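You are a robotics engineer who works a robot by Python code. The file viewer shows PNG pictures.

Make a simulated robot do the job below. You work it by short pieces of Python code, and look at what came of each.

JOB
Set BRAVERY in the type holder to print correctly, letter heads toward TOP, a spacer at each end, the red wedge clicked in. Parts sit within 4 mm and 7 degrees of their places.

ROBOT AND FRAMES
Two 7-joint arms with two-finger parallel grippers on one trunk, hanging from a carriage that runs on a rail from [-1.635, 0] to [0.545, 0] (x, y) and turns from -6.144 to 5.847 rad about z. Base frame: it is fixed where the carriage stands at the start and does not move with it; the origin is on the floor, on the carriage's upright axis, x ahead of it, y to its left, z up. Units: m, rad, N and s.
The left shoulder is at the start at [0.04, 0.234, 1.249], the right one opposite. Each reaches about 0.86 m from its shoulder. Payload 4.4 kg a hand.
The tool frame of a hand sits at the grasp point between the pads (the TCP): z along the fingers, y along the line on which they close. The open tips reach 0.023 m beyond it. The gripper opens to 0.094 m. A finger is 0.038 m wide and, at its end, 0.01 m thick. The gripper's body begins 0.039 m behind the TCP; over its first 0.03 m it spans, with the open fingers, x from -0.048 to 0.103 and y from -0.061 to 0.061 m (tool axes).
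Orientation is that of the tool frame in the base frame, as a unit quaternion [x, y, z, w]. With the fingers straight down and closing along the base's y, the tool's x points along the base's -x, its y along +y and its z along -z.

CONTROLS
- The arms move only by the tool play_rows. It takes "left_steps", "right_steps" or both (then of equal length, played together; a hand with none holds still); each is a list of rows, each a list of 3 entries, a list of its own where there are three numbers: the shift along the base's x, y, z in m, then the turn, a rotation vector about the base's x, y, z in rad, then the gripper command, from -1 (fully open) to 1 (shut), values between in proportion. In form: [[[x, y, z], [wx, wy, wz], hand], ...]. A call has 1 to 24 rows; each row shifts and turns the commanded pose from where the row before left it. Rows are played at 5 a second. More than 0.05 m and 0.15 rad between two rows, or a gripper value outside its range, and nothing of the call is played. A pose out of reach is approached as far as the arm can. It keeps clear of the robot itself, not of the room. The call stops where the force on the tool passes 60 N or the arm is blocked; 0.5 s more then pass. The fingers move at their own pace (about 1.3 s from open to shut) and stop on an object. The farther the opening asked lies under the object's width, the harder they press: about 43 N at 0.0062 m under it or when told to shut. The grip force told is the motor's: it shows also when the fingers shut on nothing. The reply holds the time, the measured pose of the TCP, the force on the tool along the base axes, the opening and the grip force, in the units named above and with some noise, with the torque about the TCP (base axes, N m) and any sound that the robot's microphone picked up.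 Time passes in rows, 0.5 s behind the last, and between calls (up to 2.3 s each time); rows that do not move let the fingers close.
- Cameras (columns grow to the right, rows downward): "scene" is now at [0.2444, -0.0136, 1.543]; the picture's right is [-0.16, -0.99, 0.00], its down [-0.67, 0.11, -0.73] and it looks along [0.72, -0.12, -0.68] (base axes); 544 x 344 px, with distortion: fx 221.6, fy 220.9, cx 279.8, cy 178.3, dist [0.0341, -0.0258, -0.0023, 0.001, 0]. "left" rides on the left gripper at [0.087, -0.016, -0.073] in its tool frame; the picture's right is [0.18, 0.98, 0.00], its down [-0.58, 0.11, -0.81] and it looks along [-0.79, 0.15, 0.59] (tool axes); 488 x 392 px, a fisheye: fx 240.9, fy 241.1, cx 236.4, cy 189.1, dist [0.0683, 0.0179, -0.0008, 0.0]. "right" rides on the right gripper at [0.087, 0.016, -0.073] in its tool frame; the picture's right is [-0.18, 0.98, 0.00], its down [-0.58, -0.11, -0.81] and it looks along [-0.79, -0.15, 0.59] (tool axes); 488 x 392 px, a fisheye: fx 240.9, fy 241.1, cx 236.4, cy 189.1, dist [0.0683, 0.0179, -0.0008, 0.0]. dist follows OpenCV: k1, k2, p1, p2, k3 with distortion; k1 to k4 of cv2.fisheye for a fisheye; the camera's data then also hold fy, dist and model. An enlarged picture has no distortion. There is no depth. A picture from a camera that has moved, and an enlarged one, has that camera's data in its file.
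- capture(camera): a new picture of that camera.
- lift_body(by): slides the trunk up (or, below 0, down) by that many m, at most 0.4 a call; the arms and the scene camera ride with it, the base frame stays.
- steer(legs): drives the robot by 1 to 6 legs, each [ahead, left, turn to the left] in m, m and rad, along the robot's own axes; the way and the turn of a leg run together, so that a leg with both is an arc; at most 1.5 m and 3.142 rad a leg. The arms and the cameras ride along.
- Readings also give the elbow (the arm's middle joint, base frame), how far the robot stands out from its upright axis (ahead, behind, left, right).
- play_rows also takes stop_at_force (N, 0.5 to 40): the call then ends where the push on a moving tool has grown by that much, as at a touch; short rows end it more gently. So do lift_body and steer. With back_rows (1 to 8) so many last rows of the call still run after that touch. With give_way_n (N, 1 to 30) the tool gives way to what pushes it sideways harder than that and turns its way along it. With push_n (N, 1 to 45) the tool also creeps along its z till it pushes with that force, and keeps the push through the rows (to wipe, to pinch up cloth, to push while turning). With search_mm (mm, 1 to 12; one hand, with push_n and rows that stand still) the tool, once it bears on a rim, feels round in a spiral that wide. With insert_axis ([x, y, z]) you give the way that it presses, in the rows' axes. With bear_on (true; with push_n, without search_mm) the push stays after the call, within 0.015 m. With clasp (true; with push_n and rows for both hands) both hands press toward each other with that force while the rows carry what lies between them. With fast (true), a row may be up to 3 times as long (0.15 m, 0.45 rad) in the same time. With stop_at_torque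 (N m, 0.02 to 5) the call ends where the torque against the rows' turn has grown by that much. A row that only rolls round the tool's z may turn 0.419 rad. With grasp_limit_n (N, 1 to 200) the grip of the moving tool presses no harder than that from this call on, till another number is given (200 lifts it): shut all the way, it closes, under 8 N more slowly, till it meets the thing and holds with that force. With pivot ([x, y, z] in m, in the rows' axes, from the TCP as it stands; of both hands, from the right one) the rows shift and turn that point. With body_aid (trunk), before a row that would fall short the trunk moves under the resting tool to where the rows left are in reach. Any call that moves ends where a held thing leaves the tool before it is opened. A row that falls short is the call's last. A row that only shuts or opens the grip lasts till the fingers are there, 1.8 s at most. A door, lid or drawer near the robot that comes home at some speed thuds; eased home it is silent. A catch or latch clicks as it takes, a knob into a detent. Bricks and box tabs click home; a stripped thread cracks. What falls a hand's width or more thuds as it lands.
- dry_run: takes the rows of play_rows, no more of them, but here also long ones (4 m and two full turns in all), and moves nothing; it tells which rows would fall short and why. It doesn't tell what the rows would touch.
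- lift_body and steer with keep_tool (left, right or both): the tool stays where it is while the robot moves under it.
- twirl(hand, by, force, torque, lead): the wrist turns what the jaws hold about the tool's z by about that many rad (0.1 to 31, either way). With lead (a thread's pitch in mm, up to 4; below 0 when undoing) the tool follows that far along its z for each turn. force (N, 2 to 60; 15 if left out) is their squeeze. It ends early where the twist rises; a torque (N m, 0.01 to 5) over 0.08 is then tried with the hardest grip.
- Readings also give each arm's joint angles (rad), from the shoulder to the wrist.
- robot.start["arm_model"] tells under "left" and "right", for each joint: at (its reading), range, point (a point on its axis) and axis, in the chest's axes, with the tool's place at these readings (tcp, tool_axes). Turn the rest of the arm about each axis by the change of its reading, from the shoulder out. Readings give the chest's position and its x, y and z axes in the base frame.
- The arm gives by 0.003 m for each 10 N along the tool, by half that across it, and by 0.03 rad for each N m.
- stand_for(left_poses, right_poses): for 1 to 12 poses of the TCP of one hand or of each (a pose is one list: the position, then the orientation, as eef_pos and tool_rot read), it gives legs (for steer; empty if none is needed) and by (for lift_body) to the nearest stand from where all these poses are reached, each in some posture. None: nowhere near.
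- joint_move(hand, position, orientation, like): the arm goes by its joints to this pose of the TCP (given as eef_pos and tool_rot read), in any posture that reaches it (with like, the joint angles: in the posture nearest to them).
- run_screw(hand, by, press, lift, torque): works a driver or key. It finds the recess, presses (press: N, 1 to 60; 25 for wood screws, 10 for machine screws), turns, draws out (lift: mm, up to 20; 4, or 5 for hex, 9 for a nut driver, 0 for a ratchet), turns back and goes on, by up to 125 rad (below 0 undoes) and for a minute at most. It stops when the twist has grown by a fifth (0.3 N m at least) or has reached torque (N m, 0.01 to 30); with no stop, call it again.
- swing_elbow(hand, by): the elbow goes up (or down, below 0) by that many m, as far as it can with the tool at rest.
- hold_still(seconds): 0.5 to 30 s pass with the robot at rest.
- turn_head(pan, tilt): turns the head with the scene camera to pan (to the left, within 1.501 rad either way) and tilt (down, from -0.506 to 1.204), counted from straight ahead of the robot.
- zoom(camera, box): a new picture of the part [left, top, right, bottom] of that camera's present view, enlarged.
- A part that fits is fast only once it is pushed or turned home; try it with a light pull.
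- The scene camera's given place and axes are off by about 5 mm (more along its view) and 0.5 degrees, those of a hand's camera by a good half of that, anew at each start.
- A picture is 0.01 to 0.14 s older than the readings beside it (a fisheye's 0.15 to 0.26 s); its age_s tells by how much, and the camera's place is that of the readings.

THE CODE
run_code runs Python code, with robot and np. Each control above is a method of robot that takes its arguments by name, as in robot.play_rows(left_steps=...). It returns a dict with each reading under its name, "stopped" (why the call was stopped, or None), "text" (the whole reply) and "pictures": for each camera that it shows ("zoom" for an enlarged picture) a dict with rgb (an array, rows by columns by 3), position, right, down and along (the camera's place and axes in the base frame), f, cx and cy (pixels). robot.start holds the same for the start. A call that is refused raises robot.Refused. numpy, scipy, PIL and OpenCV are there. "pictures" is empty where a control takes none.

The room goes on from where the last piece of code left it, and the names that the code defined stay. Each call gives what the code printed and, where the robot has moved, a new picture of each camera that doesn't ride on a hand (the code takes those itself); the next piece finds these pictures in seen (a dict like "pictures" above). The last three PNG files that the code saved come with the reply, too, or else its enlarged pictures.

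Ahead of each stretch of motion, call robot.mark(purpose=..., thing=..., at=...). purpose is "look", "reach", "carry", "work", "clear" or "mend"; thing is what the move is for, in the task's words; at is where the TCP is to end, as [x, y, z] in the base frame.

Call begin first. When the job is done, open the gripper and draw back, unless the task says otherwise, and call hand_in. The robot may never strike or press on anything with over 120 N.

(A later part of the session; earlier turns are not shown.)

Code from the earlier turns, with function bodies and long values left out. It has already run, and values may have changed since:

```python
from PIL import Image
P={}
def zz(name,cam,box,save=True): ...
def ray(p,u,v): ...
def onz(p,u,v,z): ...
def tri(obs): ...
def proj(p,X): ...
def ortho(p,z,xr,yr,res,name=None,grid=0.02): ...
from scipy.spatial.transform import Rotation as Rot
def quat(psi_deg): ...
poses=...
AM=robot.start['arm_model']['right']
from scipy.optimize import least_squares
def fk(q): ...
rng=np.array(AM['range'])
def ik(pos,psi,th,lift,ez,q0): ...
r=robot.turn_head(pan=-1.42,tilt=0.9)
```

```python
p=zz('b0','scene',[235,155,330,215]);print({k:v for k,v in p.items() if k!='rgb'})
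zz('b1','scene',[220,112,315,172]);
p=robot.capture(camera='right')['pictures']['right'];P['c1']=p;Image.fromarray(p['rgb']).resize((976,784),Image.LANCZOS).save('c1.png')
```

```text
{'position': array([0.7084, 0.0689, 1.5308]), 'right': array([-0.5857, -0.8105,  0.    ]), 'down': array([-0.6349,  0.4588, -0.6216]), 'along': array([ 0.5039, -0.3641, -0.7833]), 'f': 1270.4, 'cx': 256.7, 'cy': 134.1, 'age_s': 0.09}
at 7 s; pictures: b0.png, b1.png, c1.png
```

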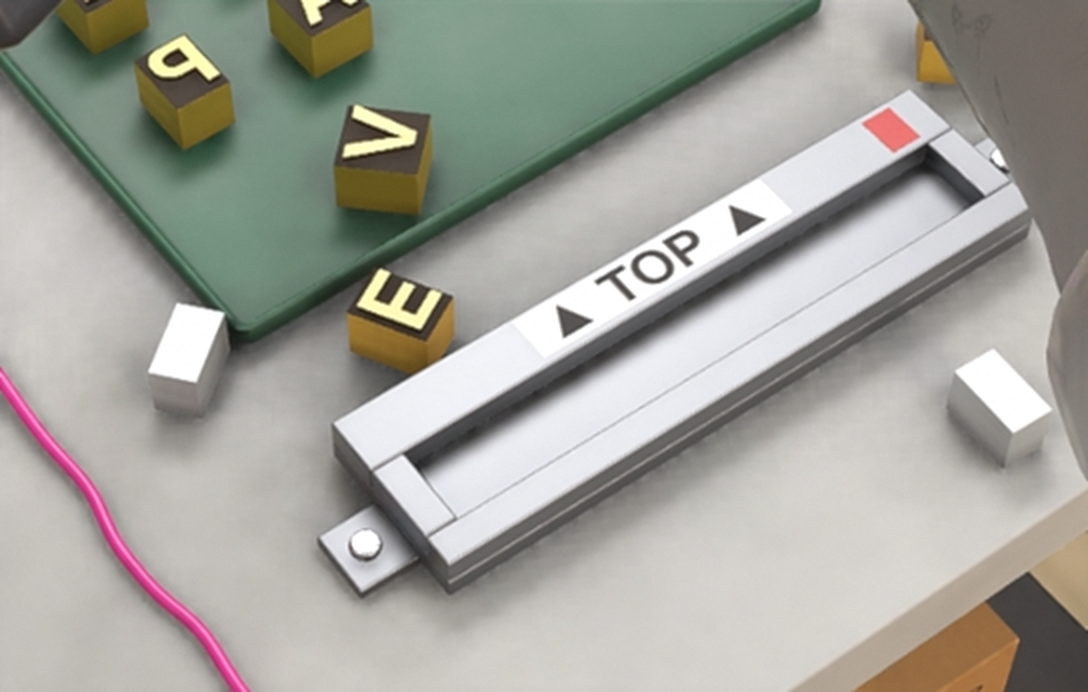

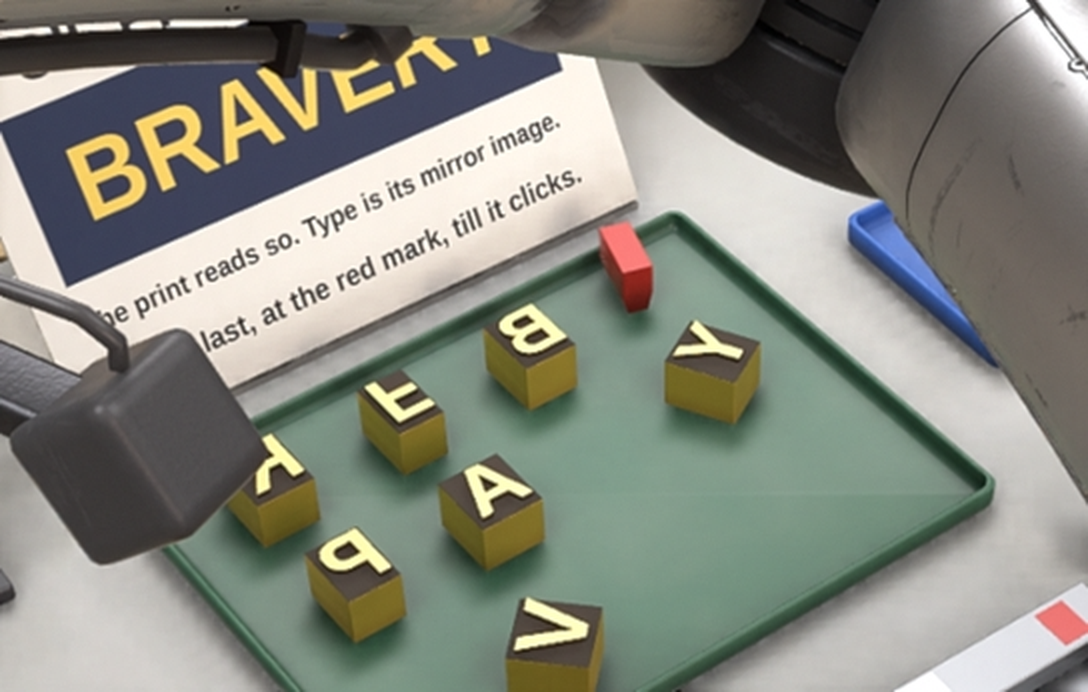

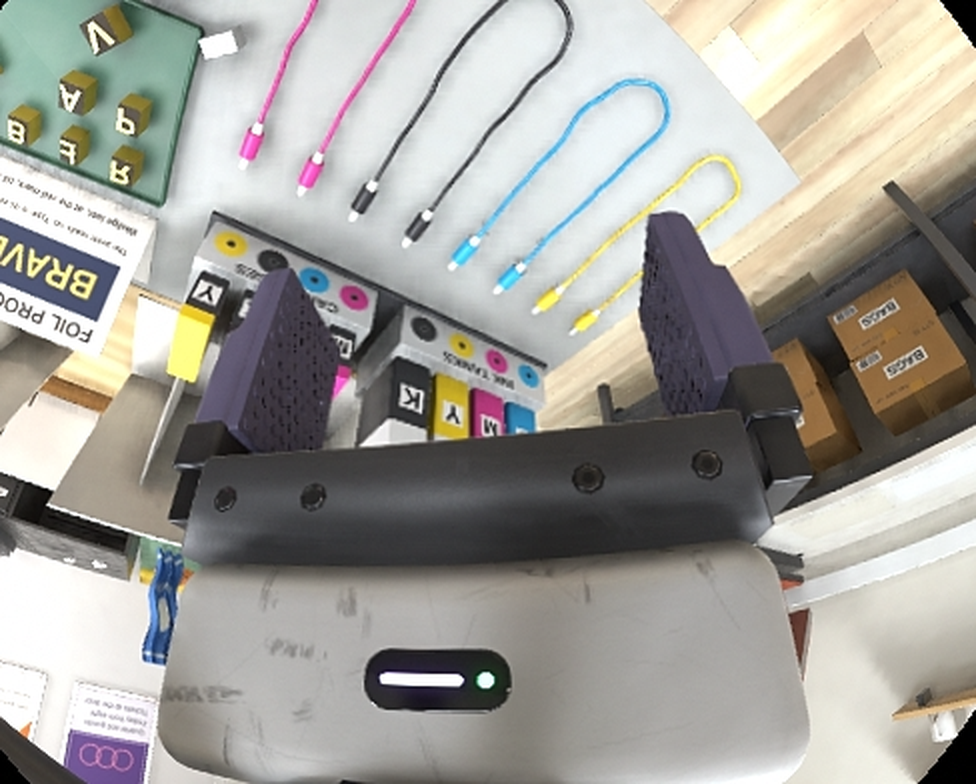

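```python
print('red',tri([('a1',717,409),('b0',891,130)]))
print('holder TL',tri([('a1',216,446),('b0',333,424)]))
print('holder TR',tri([('a1',751,393),('b0',909,90)]))
print('slot TL',tri([('a1',252,473),('b0',404,453)]))
print('slot TR',tri([('a1',743,425),('b0',927,143)]))
print('slot BL',tri([('a1',261,516),('b0',455,518)]))
print('slot BR',tri([('a1',761,464),('b0',985,196)]))
print('holder BL top',tri([('a1',238,540),('b0',449,565)]))
print('holder BL bot',tri([('a1',239,567),('b0',449,594)]))
print('spacer top',tri([('a1',688,567),('b0',1002,391)]))
print('spacer1 top',tri([('a1',151,376),('b0',187,342)]))
print('card BR',tri([('a2',732,455),('b1',637,201)]))
print('wedge top',tri([('a1',551,123),('b1',625,248)]))
zz('c2','right',[0,0,130,110]);zz('c3','right',[0,70,130,200]);
zz('b2','scene',[262,124,290,146]);
```

```text
red (array([ 1.0878, -0.3589,  0.9011]), [0.0002, 0.0002])
holder TL (array([ 1.0977, -0.1447,  0.8998]), [0.0003, 0.0003])
holder TR (array([ 1.0994, -0.3777,  0.8987]), [0.0001, 0.0001])
slot TL (array([ 1.0762, -0.1562,  0.9003]), [0.0001, 0.0001])
slot TR (array([ 1.0787, -0.3676,  0.8978]), [0.0003, 0.0003])
slot BL (array([ 1.0488, -0.1555,  0.8992]), [0.0003, 0.0003])
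slot BR (array([ 1.0494, -0.3661,  0.8995]), [0.0, 0.0])
holder BL top (array([ 1.0371, -0.1446,  0.8978]), [0.0009, 0.0009])
holder BL bot (array([ 1.0364, -0.1443,  0.884 ]), [0.0002, 0.0002])
spacer top (array([ 0.9878, -0.3163,  0.9009]), [0.0003, 0.0003])
spacer1 top (array([ 1.1481, -0.1242,  0.9025]), [0.0003, 0.0003])
card BR (array([ 1.3586, -0.378 ,  0.8895]), [0.0005, 0.0005])
wedge top (array([ 1.3198, -0.3451,  0.9081]), [0.0001, 0.0001])
at 7 s; pictures: c2.png, c3.png, b2.png
```

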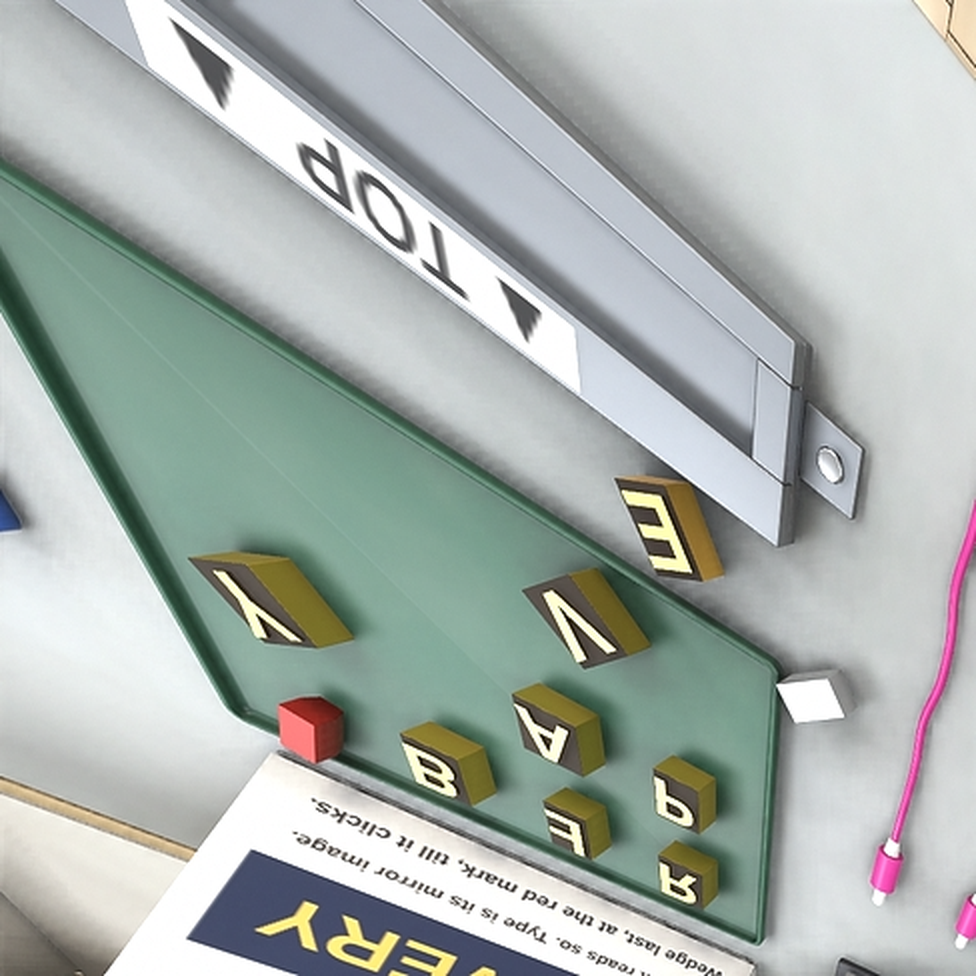

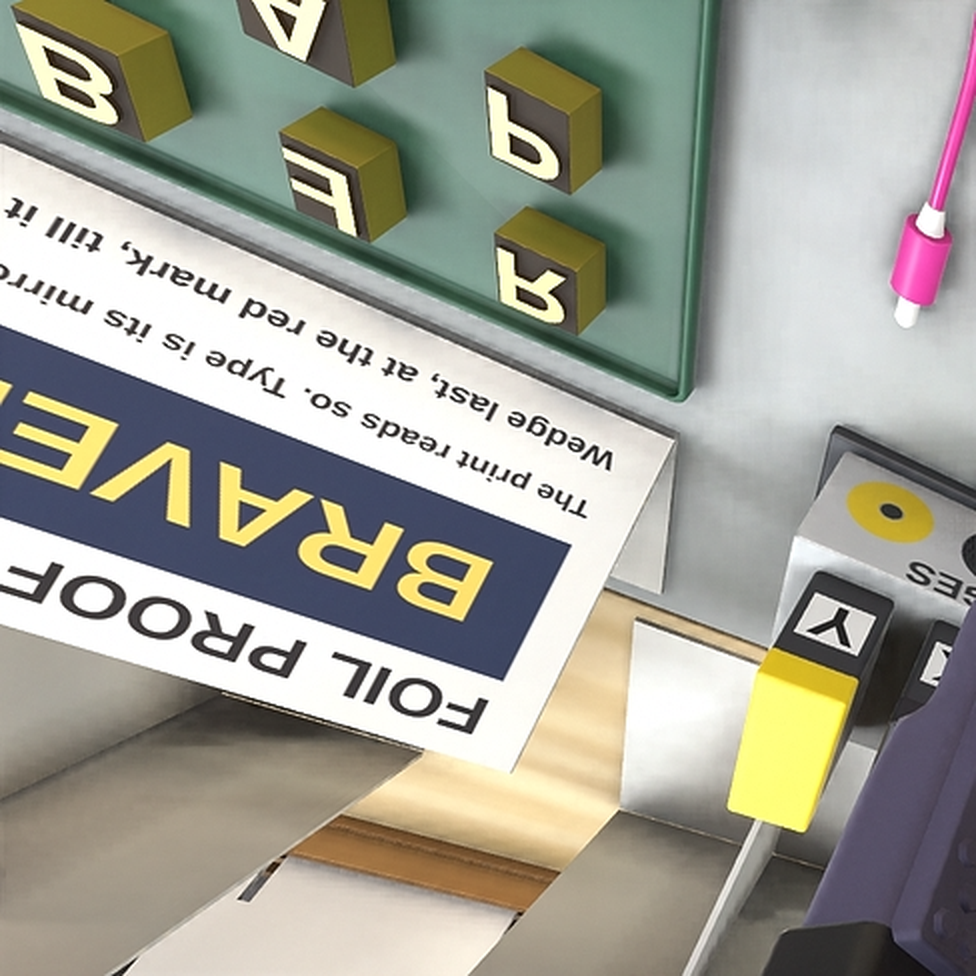

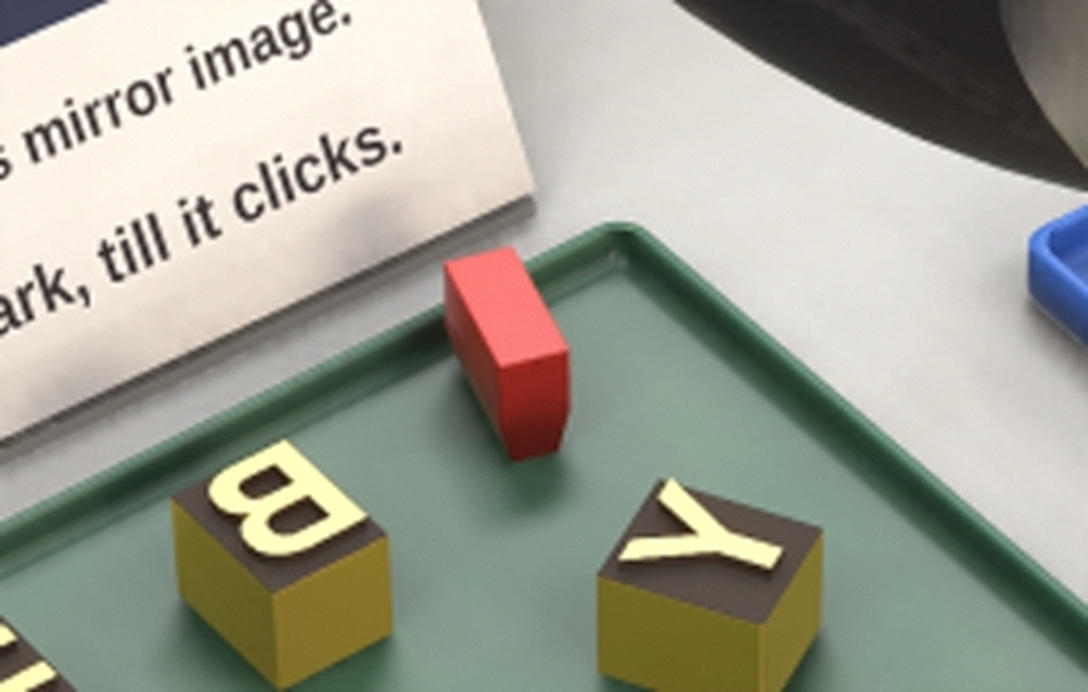

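```python
print('card TL',tri([('a2',235,177),('c3',513,772)]),'BL',tri([('a2',263,495),('c3',676,437)]))
print('slot TL',tri([('b0',404,453),('c2',751,456)]),'holder TL',tri([('b0',333,424),('c2',779,545)]))
S=r
P['c2']['S']=P['c3']['S']=P['c1']['S']=S
zz('g0L','right',[95,125,185,235])['S']=S;zz('g0R','right',[305,98,405,215])['S']=S
zz('b3','scene',[240,125,335,185],False)
def yaw_of(q):
    x=Rot.from_quat(q).as_matrix()[:,0];return np.degrees(np.arctan2(x[1],x[0]))
print(yaw_of(S['right_tool_rot']))
d=np.array([1.148,-0.124,1.0])-S['right_eef_pos']
print(robot.dry_run(right_steps=[[list(d),[0,0,-0.1],-1]]))
ortho(P['b0'],0.9025,(0.96,1.28),(-0.42,-0.10),0.00032,'o2');
```

```text
card TL (array([ 1.4725, -0.1434,  0.9984]), [0.0028, 0.0028]) BL (array([ 1.3723, -0.139 ,  0.8794]), [0.0037, 0.0037])
slot TL (array([ 1.0888, -0.16  ,  0.8767]), [0.0043, 0.0043]) holder TL (array([ 1.1105, -0.1476,  0.8777]), [0.0046, 0.0046])
-134.3549186944198
{'stopped': None, 'text': 'every row is in reach', 'every row is in reach': '', 'pictures': {}}
at 7 s; pictures: scene, g0L.png, g0R.png, o2.png
```

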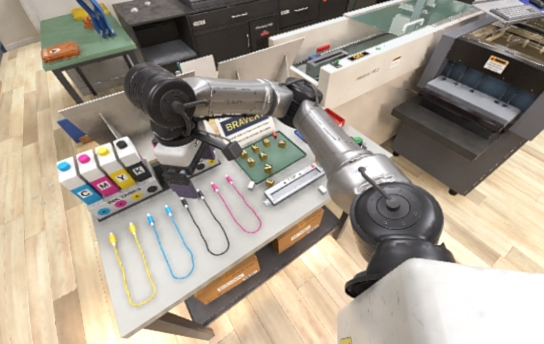

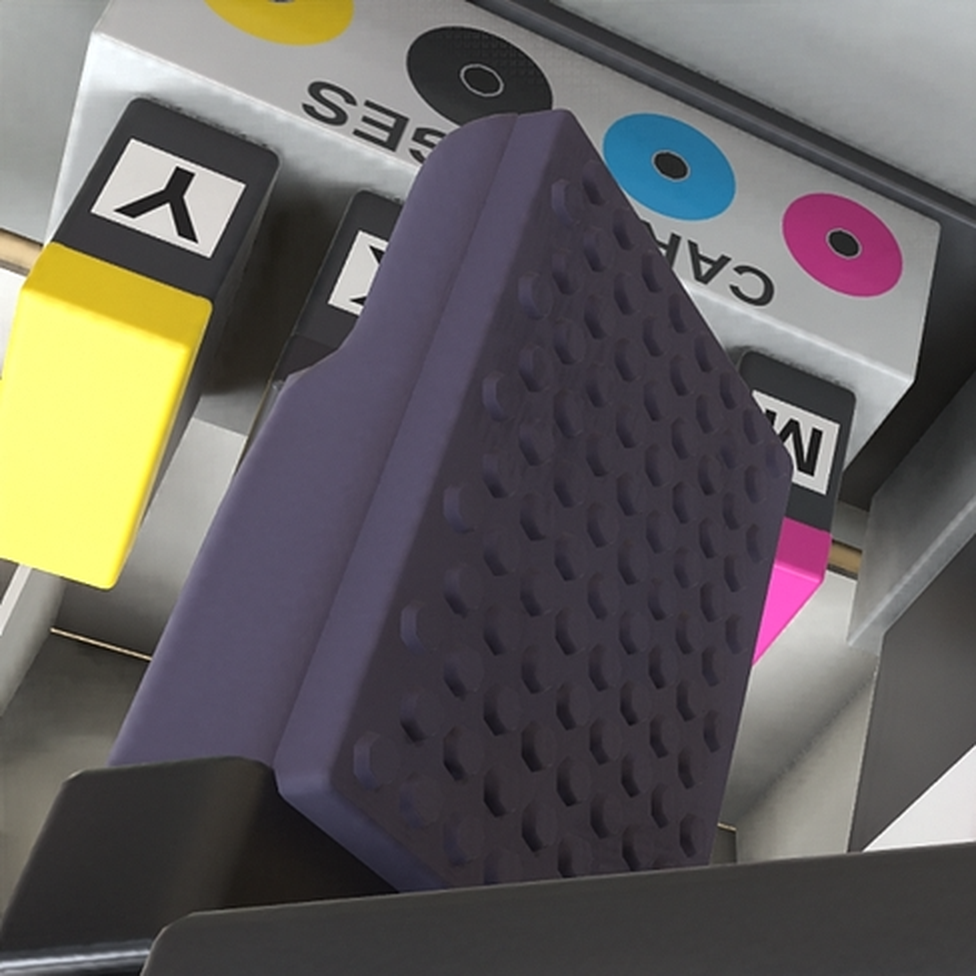

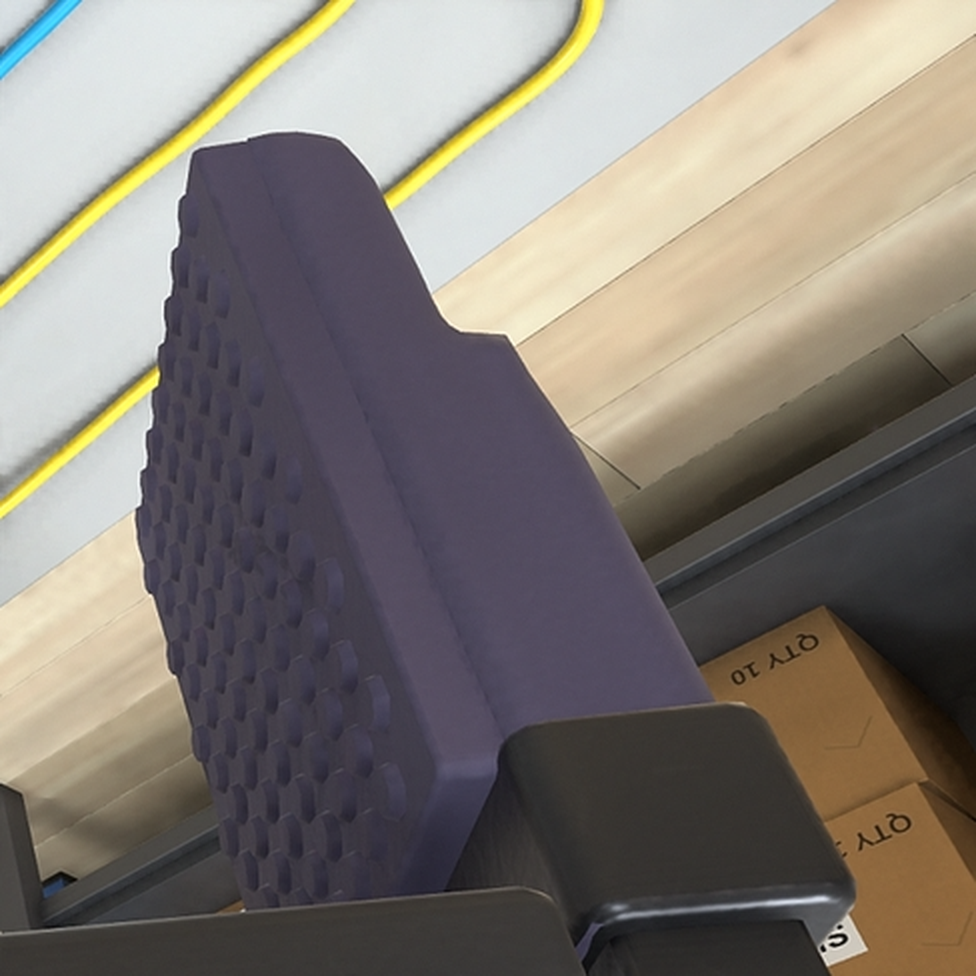

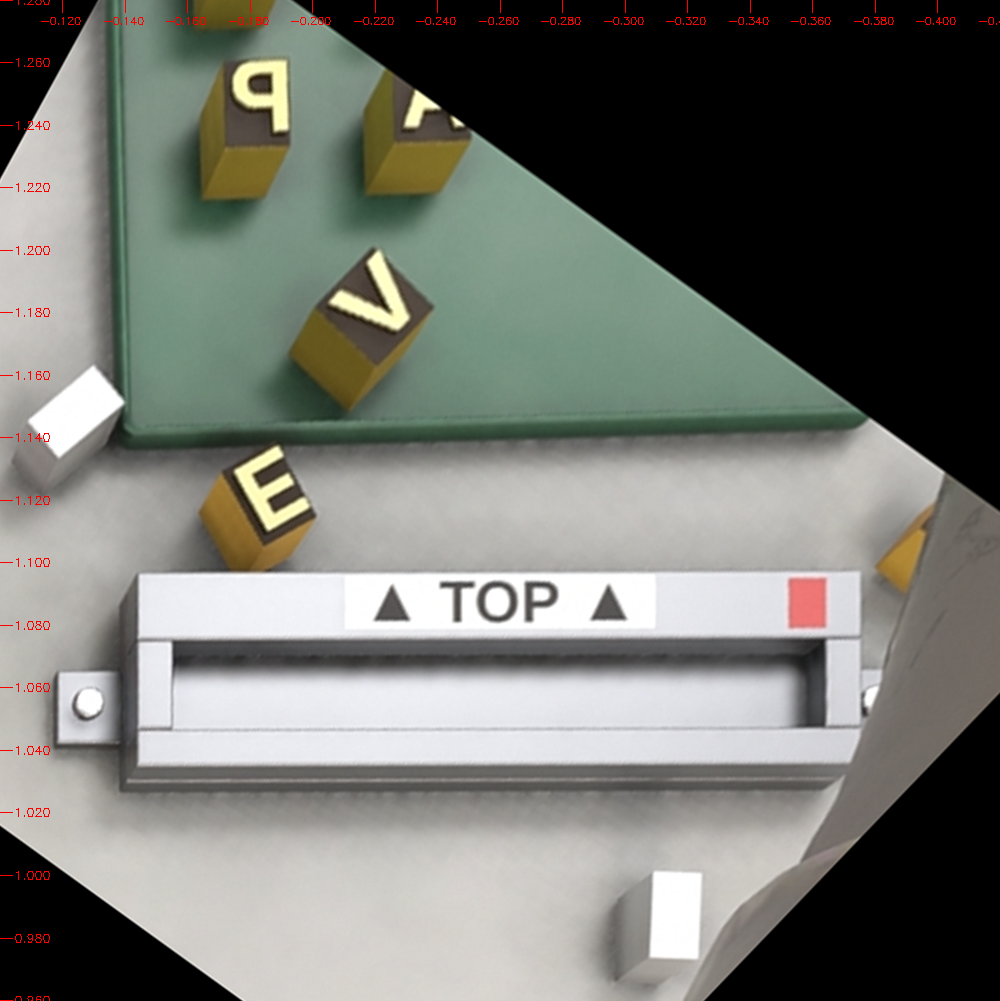

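```python
from scipy.interpolate import PchipInterpolator
def gcmd(o): return float(np.clip(1-2*o/0.094,-1,1))
G=-1.0
def st(r):
    print('t',r['clock'],'pos',r['right_eef_pos'],'yaw %.2f'%yaw_of(r['right_tool_rot']),'q',r['right_tool_rot'],'F',r['right_contact_force'],'M',r['right_moment'],'open',r['right_opening'],'grip',r['right_grip_force'])
    print('  joints',r['right_joint angles'],'elbow',r['right_elbow'],'chest',r['chest position'],'stopped',r['stopped'])
    for k in r:
        if k not in robot.start and k!='text': print('  ',k,':',r[k])
def mkrows(wps,g0,g1,v=0.04,w=0.14,gspan=(0,1),nmin=2):
    # wps: offsets [dx,dy,dz,dyaw_deg] from the present commanded pose; smooth path, eased ends
    W=np.vstack([np.zeros(4),np.array(wps,float)]);W[:,3]=np.radians(W[:,3])
    cost=lambda D:np.maximum(np.linalg.norm(D[:,:3],axis=1)/v,np.abs(D[:,3])/w)
    s=np.r_[0,np.cumsum(cost(np.diff(W,axis=0))+1e-6)]
    C=PchipInterpolator(s,W)(np.linspace(0,s[-1],600));c=np.r_[0,np.cumsum(cost(np.diff(C,axis=0))+1e-9)]
    n=max(nmin,int(np.ceil(c[-1]+2)))
    sp=np.minimum(1,np.minimum(np.arange(1,n+1),np.arange(n,0,-1))/3);u=np.r_[0,np.cumsum(sp)]/sp.sum()
    Q=np.stack([np.interp(u*c[-1],c,C[:,k]) for k in range(4)],1);D=np.diff(Q,axis=0)
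    return [[[float(a) for a in d[:3]],[0.,0.,float(d[3])],float(g1 if (i+1)/n>gspan[0] else g0)] for i,d in enumerate(D)]
def play(rows,**kw):
    global S,G
    for i in range(0,len(rows),24):
        S=robot.play_rows(right_steps=rows[i:i+24],**kw);G=rows[i:i+24][-1][2];st(S)
        if S['stopped']: break
    return S
robot.mark(purpose="reach",thing="spacer",at=[1.15,-0.125,1.0])
d=np.array([1.15,-0.125,1.0])-S['right_eef_pos']
play(mkrows([[*d,0]],G,gcmd(0.044)))
print(S['pictures'].keys())
def cap(name):
    p=robot.capture(camera='right')['pictures']['right'];p['S']=S;P[name]=p;Image.fromarray(p['rgb']).resize((976,784),Image.LANCZOS).save(name+'.png');return p
cap('d0');
```

```text
t 9.1 pos [1.1497, -0.1246, 1.0009] yaw -134.35 q [-0.388, 0.922, -0.001, 0.0] F [-0.4, 0.5, 0.2] M [0.01, 0.0, 0.02] open 0.0439 grip 0.0
  joints [0.883, 1.669, -1.192, 2.012, -1.648, 1.271, -2.773] elbow [0.9991, -0.3936, 1.2617] chest [0.5332, -0.0003, 1.2486] stopped None
   right joints allow a turn about the tool's z of : [5.76, -0.175]
dict_keys([])
at 9 s; pictures: scene, d0.png
```

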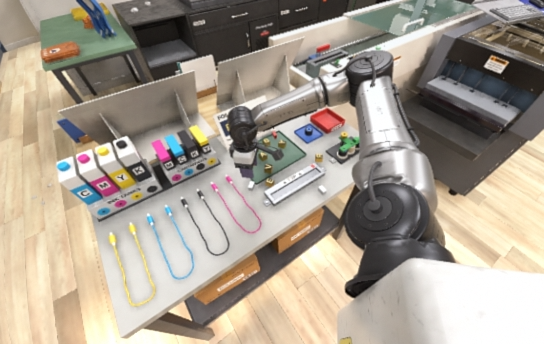

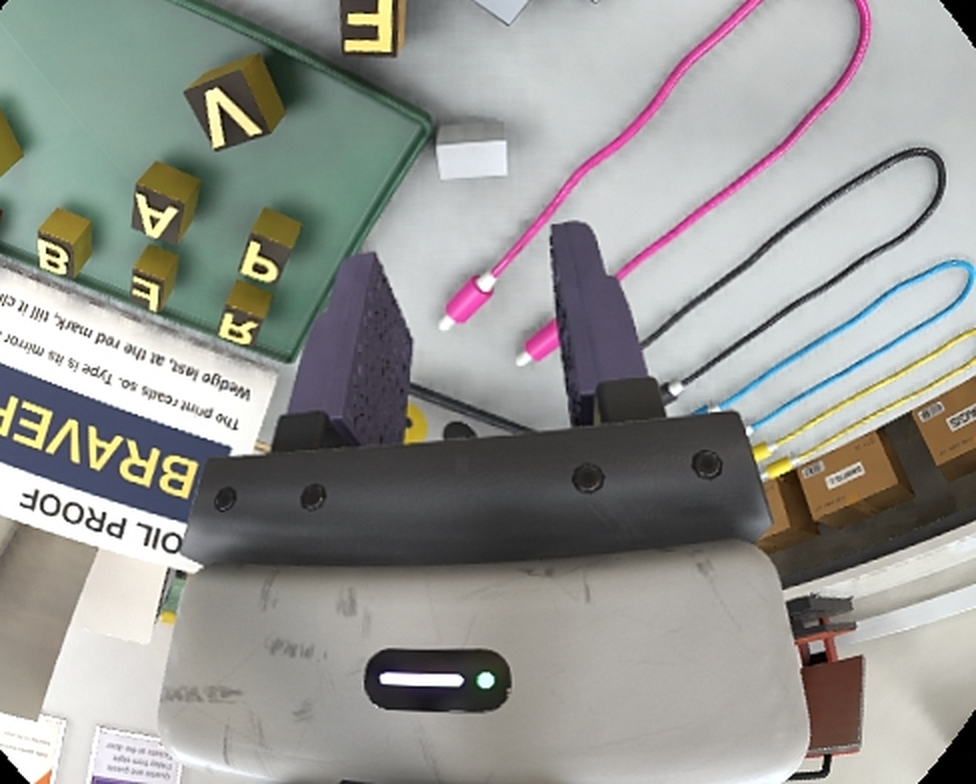

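```python
def hz(name,box,save=True):
    p=zz(name,'right',[int(round(b)) for b in box],save);p['S']=S;return p
hz('d1',[85,0,265,180]);hz('g1L',[130,118,230,228]);hz('g1R',[250,105,350,220]);hz('d2',[195,35,277,117],False)
for nm,b in dict(e0=[240,155,330,212],e1=[250,125,340,182],e2=[270,145,360,202]).items(): zz(nm,'scene',b,False)
for n in ('c1','d0','d1'):
    p=P[n];s=p['S'];R=Rot.from_quat(s['right_tool_rot']).as_matrix()
    print(R.T@(p['position']-s['right_eef_pos']),R.T@p['right'],R.T@p['down'],R.T@p['along'])
p=P['c0right'];s=robot.start;R=Rot.from_quat(s['right_tool_rot']).as_matrix()
print(R.T@(p['position']-s['right_eef_pos']),R.T@p['right'],R.T@p['down'],R.T@p['along'])
r=robot.capture(camera='right');print({k:v for k,v in r.items() if k!='pictures'})
```

```text
[ 0.0852  0.0162 -0.0714] [-0.1833  0.9831  0.0012] [-0.5806 -0.1072 -0.8071] [-0.7933 -0.1487  0.5904]
[ 0.0867  0.0167 -0.0712] [-0.1839  0.983   0.001 ] [-0.5826 -0.1083 -0.8055] [-0.7916 -0.1488  0.5926]
[ 0.0867  0.0167 -0.0712] [-0.1839  0.983   0.001 ] [-0.5826 -0.1083 -0.8055] [-0.7916 -0.1488  0.5926]
[ 0.0869  0.0175 -0.0717] [-0.1835  0.983   0.0023] [-0.5796 -0.1063 -0.808 ] [-0.794  -0.1496  0.5892]
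{'stopped': None, 'text': 'taken', 'taken': ''}
at 9 s; pictures: d1.png, g1L.png, g1R.png
```

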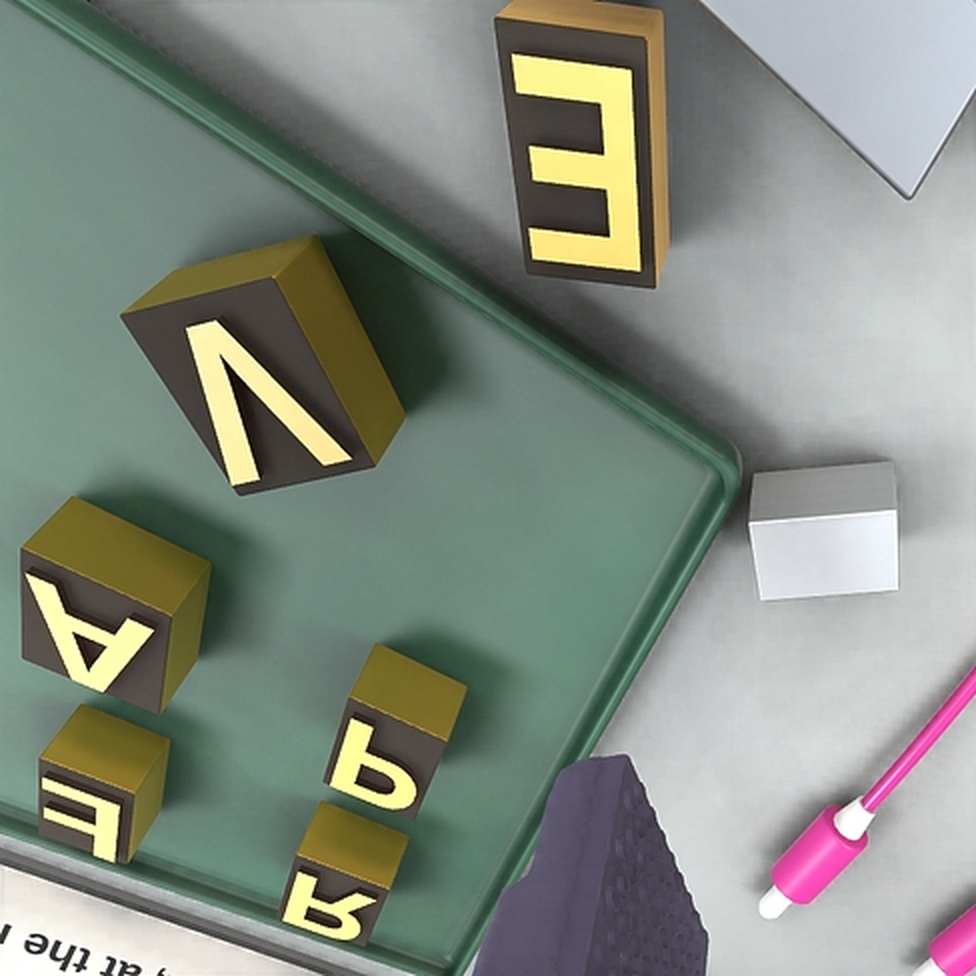

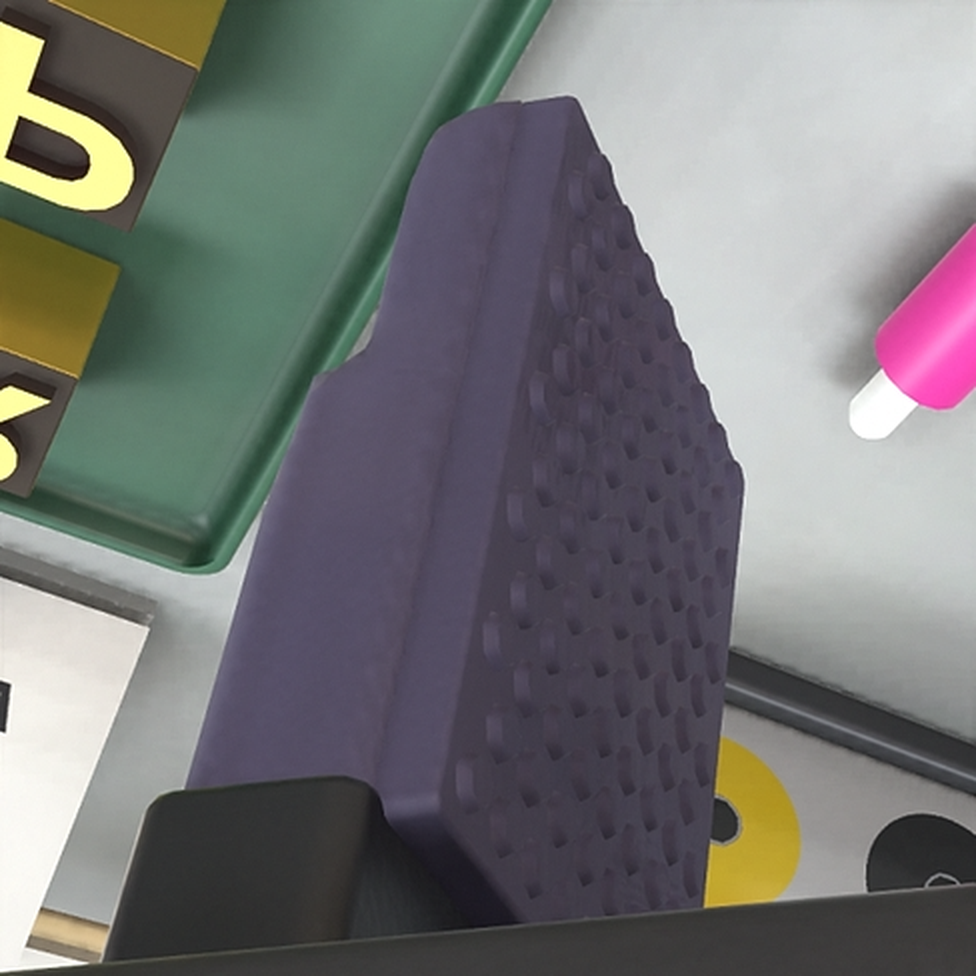

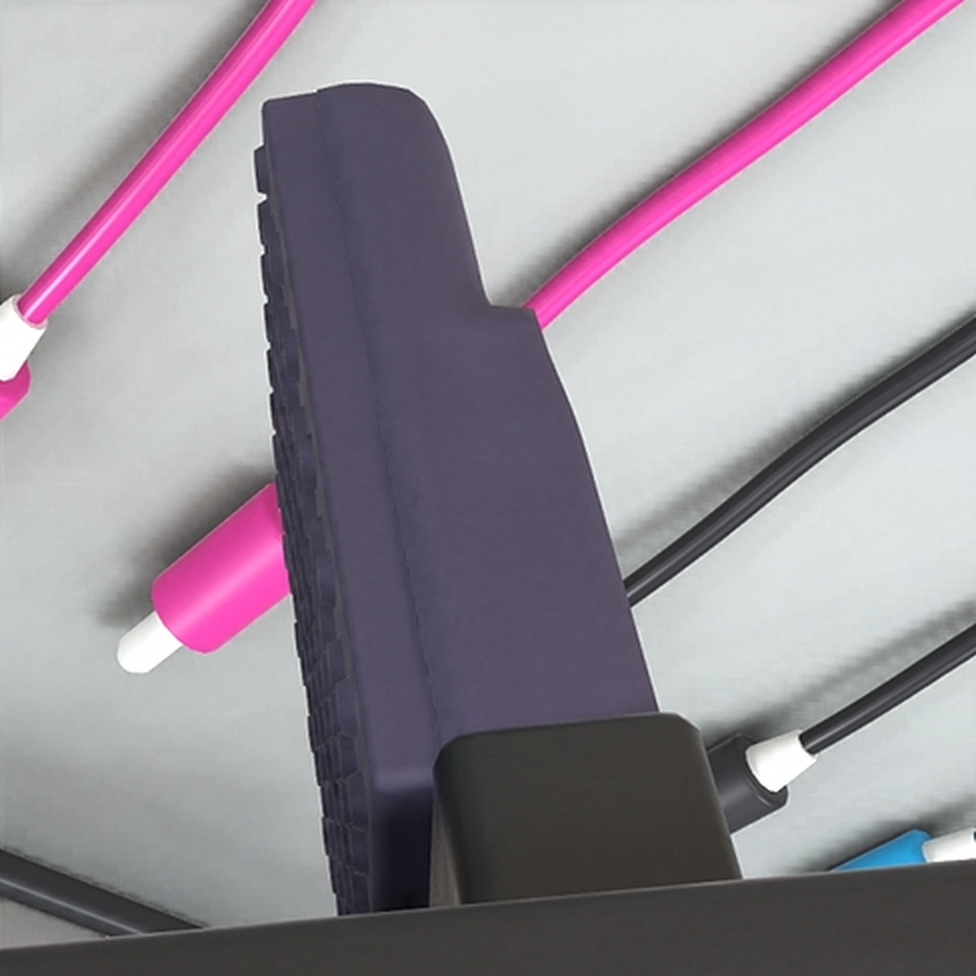

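```python
Rn=np.array([[-0.1835,0.983,0.001],[-0.581,-0.1075,-0.8068],[-0.793,-0.149,0.5907]]).T
u_,_,v_=np.linalg.svd(Rn);Rn=u_@v_;tn=np.array([0.0868,0.0165,-0.0722])
FO={'A':dict(g0L=(563,111),g0R=(195,150),g1L=(573,98),g1R=(265,101)),
'B':dict(g0L=(517,115),g0R=(248,140),g1L=(521,102),g1R=(317,91)),
'C':dict(g0L=(288,377),g0R=(504,335),g1L=(315,376),g1R=(534,309)),
'D':dict(g0L=(792,462),g0R=(136,515),g1L=(744,475)),
'E':dict(g0L=(323,790),g0R=(437,772),g1L=(438,806),g1R=(373,781))}
def fres(t,rv,F):
    R=Rot.from_rotvec(rv).as_matrix()@Rn;res=[]
    for i,(k,ob) in enumerate(FO.items()):
        for n,(u,v) in ob.items():
            p=P[n];o=p['S']['right_opening'];sg=-1 if n[-1]=='L' else 1
            X=np.array([F[i,0],sg*(o/2+F[i,1]),F[i,2]]);c=R.T@(X-t)
            w=0.3 if k in 'DE' else 1
            res+=[w*(p['cx']+p['f']*c[0]/c[2]-((u+.5)/2-.5)),w*(p['cy']+p['f']*c[1]/c[2]-((v+.5)/2-.5))]
    return np.array(res)
F0=np.array([[.019,0,.023],[.019,.004,.023],[.019,.013,.005],[-.019,0,.023],[.019,0,-.023]])
def f(x):
    F=x[6:].reshape(5,3)
    return np.r_[fres(tn+x[:3],x[3:6],F),x[:3]/0.003,x[3:6]/0.005]
s=least_squares(f,np.r_[np.zeros(6),F0.ravel()],x_scale=0.001);print(s.x[:6],'\n',s.x[6:].reshape(5,3),s.fun.round(1))
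def f(x):
    F=x[6:].reshape(5,3)
    return np.r_[fres(tn+x[:3],x[3:6],F),x[:3]/0.003,x[3:6]/0.005,(F[0,0]+F[3,0])/0.0003,(F[0,2]-F[3,2])/0.0003,(F[0,2]-0.0227)/0.0005]
s=least_squares(f,np.r_[np.zeros(6),F0.ravel()],x_scale=0.001);print(s.x[:6],'\n',s.x[6:].reshape(5,3),s.fun.round(1));HE0=s.x.copy()
```

```text
[-0.      0.0001  0.     -0.0035  0.     -0.0015] 
 [[ 0.0128  0.0013  0.0279]
 [ 0.013   0.0045  0.0279]
 [ 0.0131  0.0135  0.006 ]
 [-0.0242  0.0012  0.0286]
 [ 0.0134  0.0009 -0.0239]] [ 0.4 -0.3  0.3 -0.  -0.5 -0.3 -0.2  0.6 -0.1  0.1 -0.5 -0.4 -0.1  0.3  0.2  0.1  0.3 -0.2  0.6 -0.3 -0.   0.5 -0.4 -0.1 -0.1 -1.4 -0.   1.7 -0.3 -0.2  0.1
 -0.7  0.4 -0.1  0.1  0.2 -0.2  0.6 -0.   0.   0.  -0.7  0.  -0.3]
[ 0.0051  0.0002 -0.005  -0.0032  0.0005 -0.0013] 
 [[ 0.018   0.0012  0.0228]
 [ 0.0182  0.0045  0.0229]
 [ 0.0183  0.0135  0.001 ]
 [-0.0181  0.0008  0.0228]
 [ 0.0185  0.0009 -0.0288]] [ 0.2 -0.2  0.4 -0.  -0.5 -0.3 -0.5  0.6 -0.1  0.1 -0.4 -0.4  0.   0.3  0.2  0.1  0.4 -0.3  0.7 -0.3  0.1  0.5 -0.4 -0.1 -0.4 -1.4 -0.2  1.7 -0.2 -0.3  0.1
 -0.7  0.5 -0.1  0.1  0.1 -0.2  0.6  1.7  0.1 -1.7 -0.6  0.1 -0.3 -0.1  0.   0.3]
at 9 s; pictures: none, as the robot has not moved
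```

```python
HE=HE0[:6].copy()
def toolpose(p):
    s=p['S'];R1=Rot.from_quat(s['right_tool_rot']);t1=np.array(s['right_eef_pos'])
    Rc=np.stack([p['right'],p['down'],p['along']],1);R2=Rot.from_matrix(Rc@Rn.T)
    R=Rot.concatenate([R1,R2]).mean().as_matrix();t2=p['position']-R@tn
    return (t1+t2)/2,R
def camof(p,tp=None,he=None):
    he=HE if he is None else he
    t,R=tp if tp is not None else toolpose(p)
    Rc=R@Rot.from_rotvec(he[3:6]).as_matrix()@Rn
    q=dict(p);q.update(position=t+R@(tn+he[:3]),right=Rc[:,0],down=Rc[:,1],along=Rc[:,2]);return q
for n in('c2','c3','d1'):P[n+'c']=camof(P[n])
for nm,a,b in [('sp',[(749,521),(897,510),(899,590),(760,600)],[(777,683),(824,674),(845,716),(799,724)]),
 ('V',[(121,316),(276,277),(375,466),(239,496)],[(523,591),(571,573),(628,652),(584,669)]),
 ('Vb',[(316,235),(406,415)],[(597,567),(650,643)]),
 ('A',[(21,549),(168,617),(161,713),(22,655)],[(512,695),(574,730),(579,776),(519,746)]),
 ('E',[(495,16),(646,37),(656,288),(526,274)],[(615,478),(664,485),(700,581),(656,575)]),
 ('H',[(907,198)],[(779,545)])]:
    X=[tri([('d1c',*u),('c2c',*v)]) for u,v in zip(a,b)];print(nm);[print('  ',x) for x in X]
    X=np.array([x[0] for x in X]);print('  mean',X.mean(0),np.linalg.norm(X-np.roll(X,1,0),axis=1))
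```

```text
sp
   (array([ 1.1563, -0.138 ,  0.8938]), [0.0002, 0.0002])
   (array([ 1.1369, -0.1174,  0.8975]), [0.0004, 0.0004])
   (array([ 1.1504, -0.1062,  0.8948]), [0.0002, 0.0002])
   (array([ 1.1702, -0.1271,  0.8915]), [0.0, 0.0])
  mean [ 1.1534 -0.1222  0.8944] [0.0178 0.0285 0.0177 0.029 ]
V
   (array([ 1.1861, -0.2385,  0.8954]), [0.0, 0.0])
   (array([ 1.1654, -0.2189,  0.8961]), [0.0003, 0.0003])
   (array([ 1.1835, -0.1984,  0.8988]), [0.0006, 0.0006])
   (array([ 1.2046, -0.2176,  0.8976]), [0.0001, 0.0001])
  mean [ 1.1849 -0.2184  0.897 ] [0.028  0.0285 0.0275 0.0286]
Vb
   (array([ 1.1653, -0.2189,  0.8767]), [0.0001, 0.0001])
   (array([ 1.1833, -0.1983,  0.8791]), [0.0003, 0.0003])
  mean [ 1.1743 -0.2086  0.8779] [0.0275 0.0275]
A
   (array([ 1.2405, -0.2504,  0.8966]), [0.0002, 0.0002])
   (array([ 1.2414, -0.226 ,  0.8959]), [0.0003, 0.0003])
   (array([ 1.2635, -0.2233,  0.9013]), [0.0006, 0.0006])
   (array([ 1.2646, -0.2488,  0.9005]), [0.0006, 0.0006])
  mean [ 1.2525 -0.2371  0.8986] [0.0245 0.0244 0.0229 0.0255]
E
   (array([ 1.1189, -0.2009,  0.8938]), [0.0003, 0.0003])
   (array([ 1.1088, -0.1834,  0.8952]), [0.0003, 0.0003])
   (array([ 1.1327, -0.1695,  0.8977]), [0.0005, 0.0005])
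   (array([ 1.1432, -0.187 ,  0.8957]), [0.0002, 0.0002])
  mean [ 1.1259 -0.1852  0.8956] [0.0281 0.0203 0.0278 0.0205]
H
   (array([ 1.102 , -0.1431,  0.8905]), [0.0001, 0.0001])
  mean [ 1.102  -0.1431  0.8905] [0.]
at 9 s; pictures: none, as the robot has not moved
```

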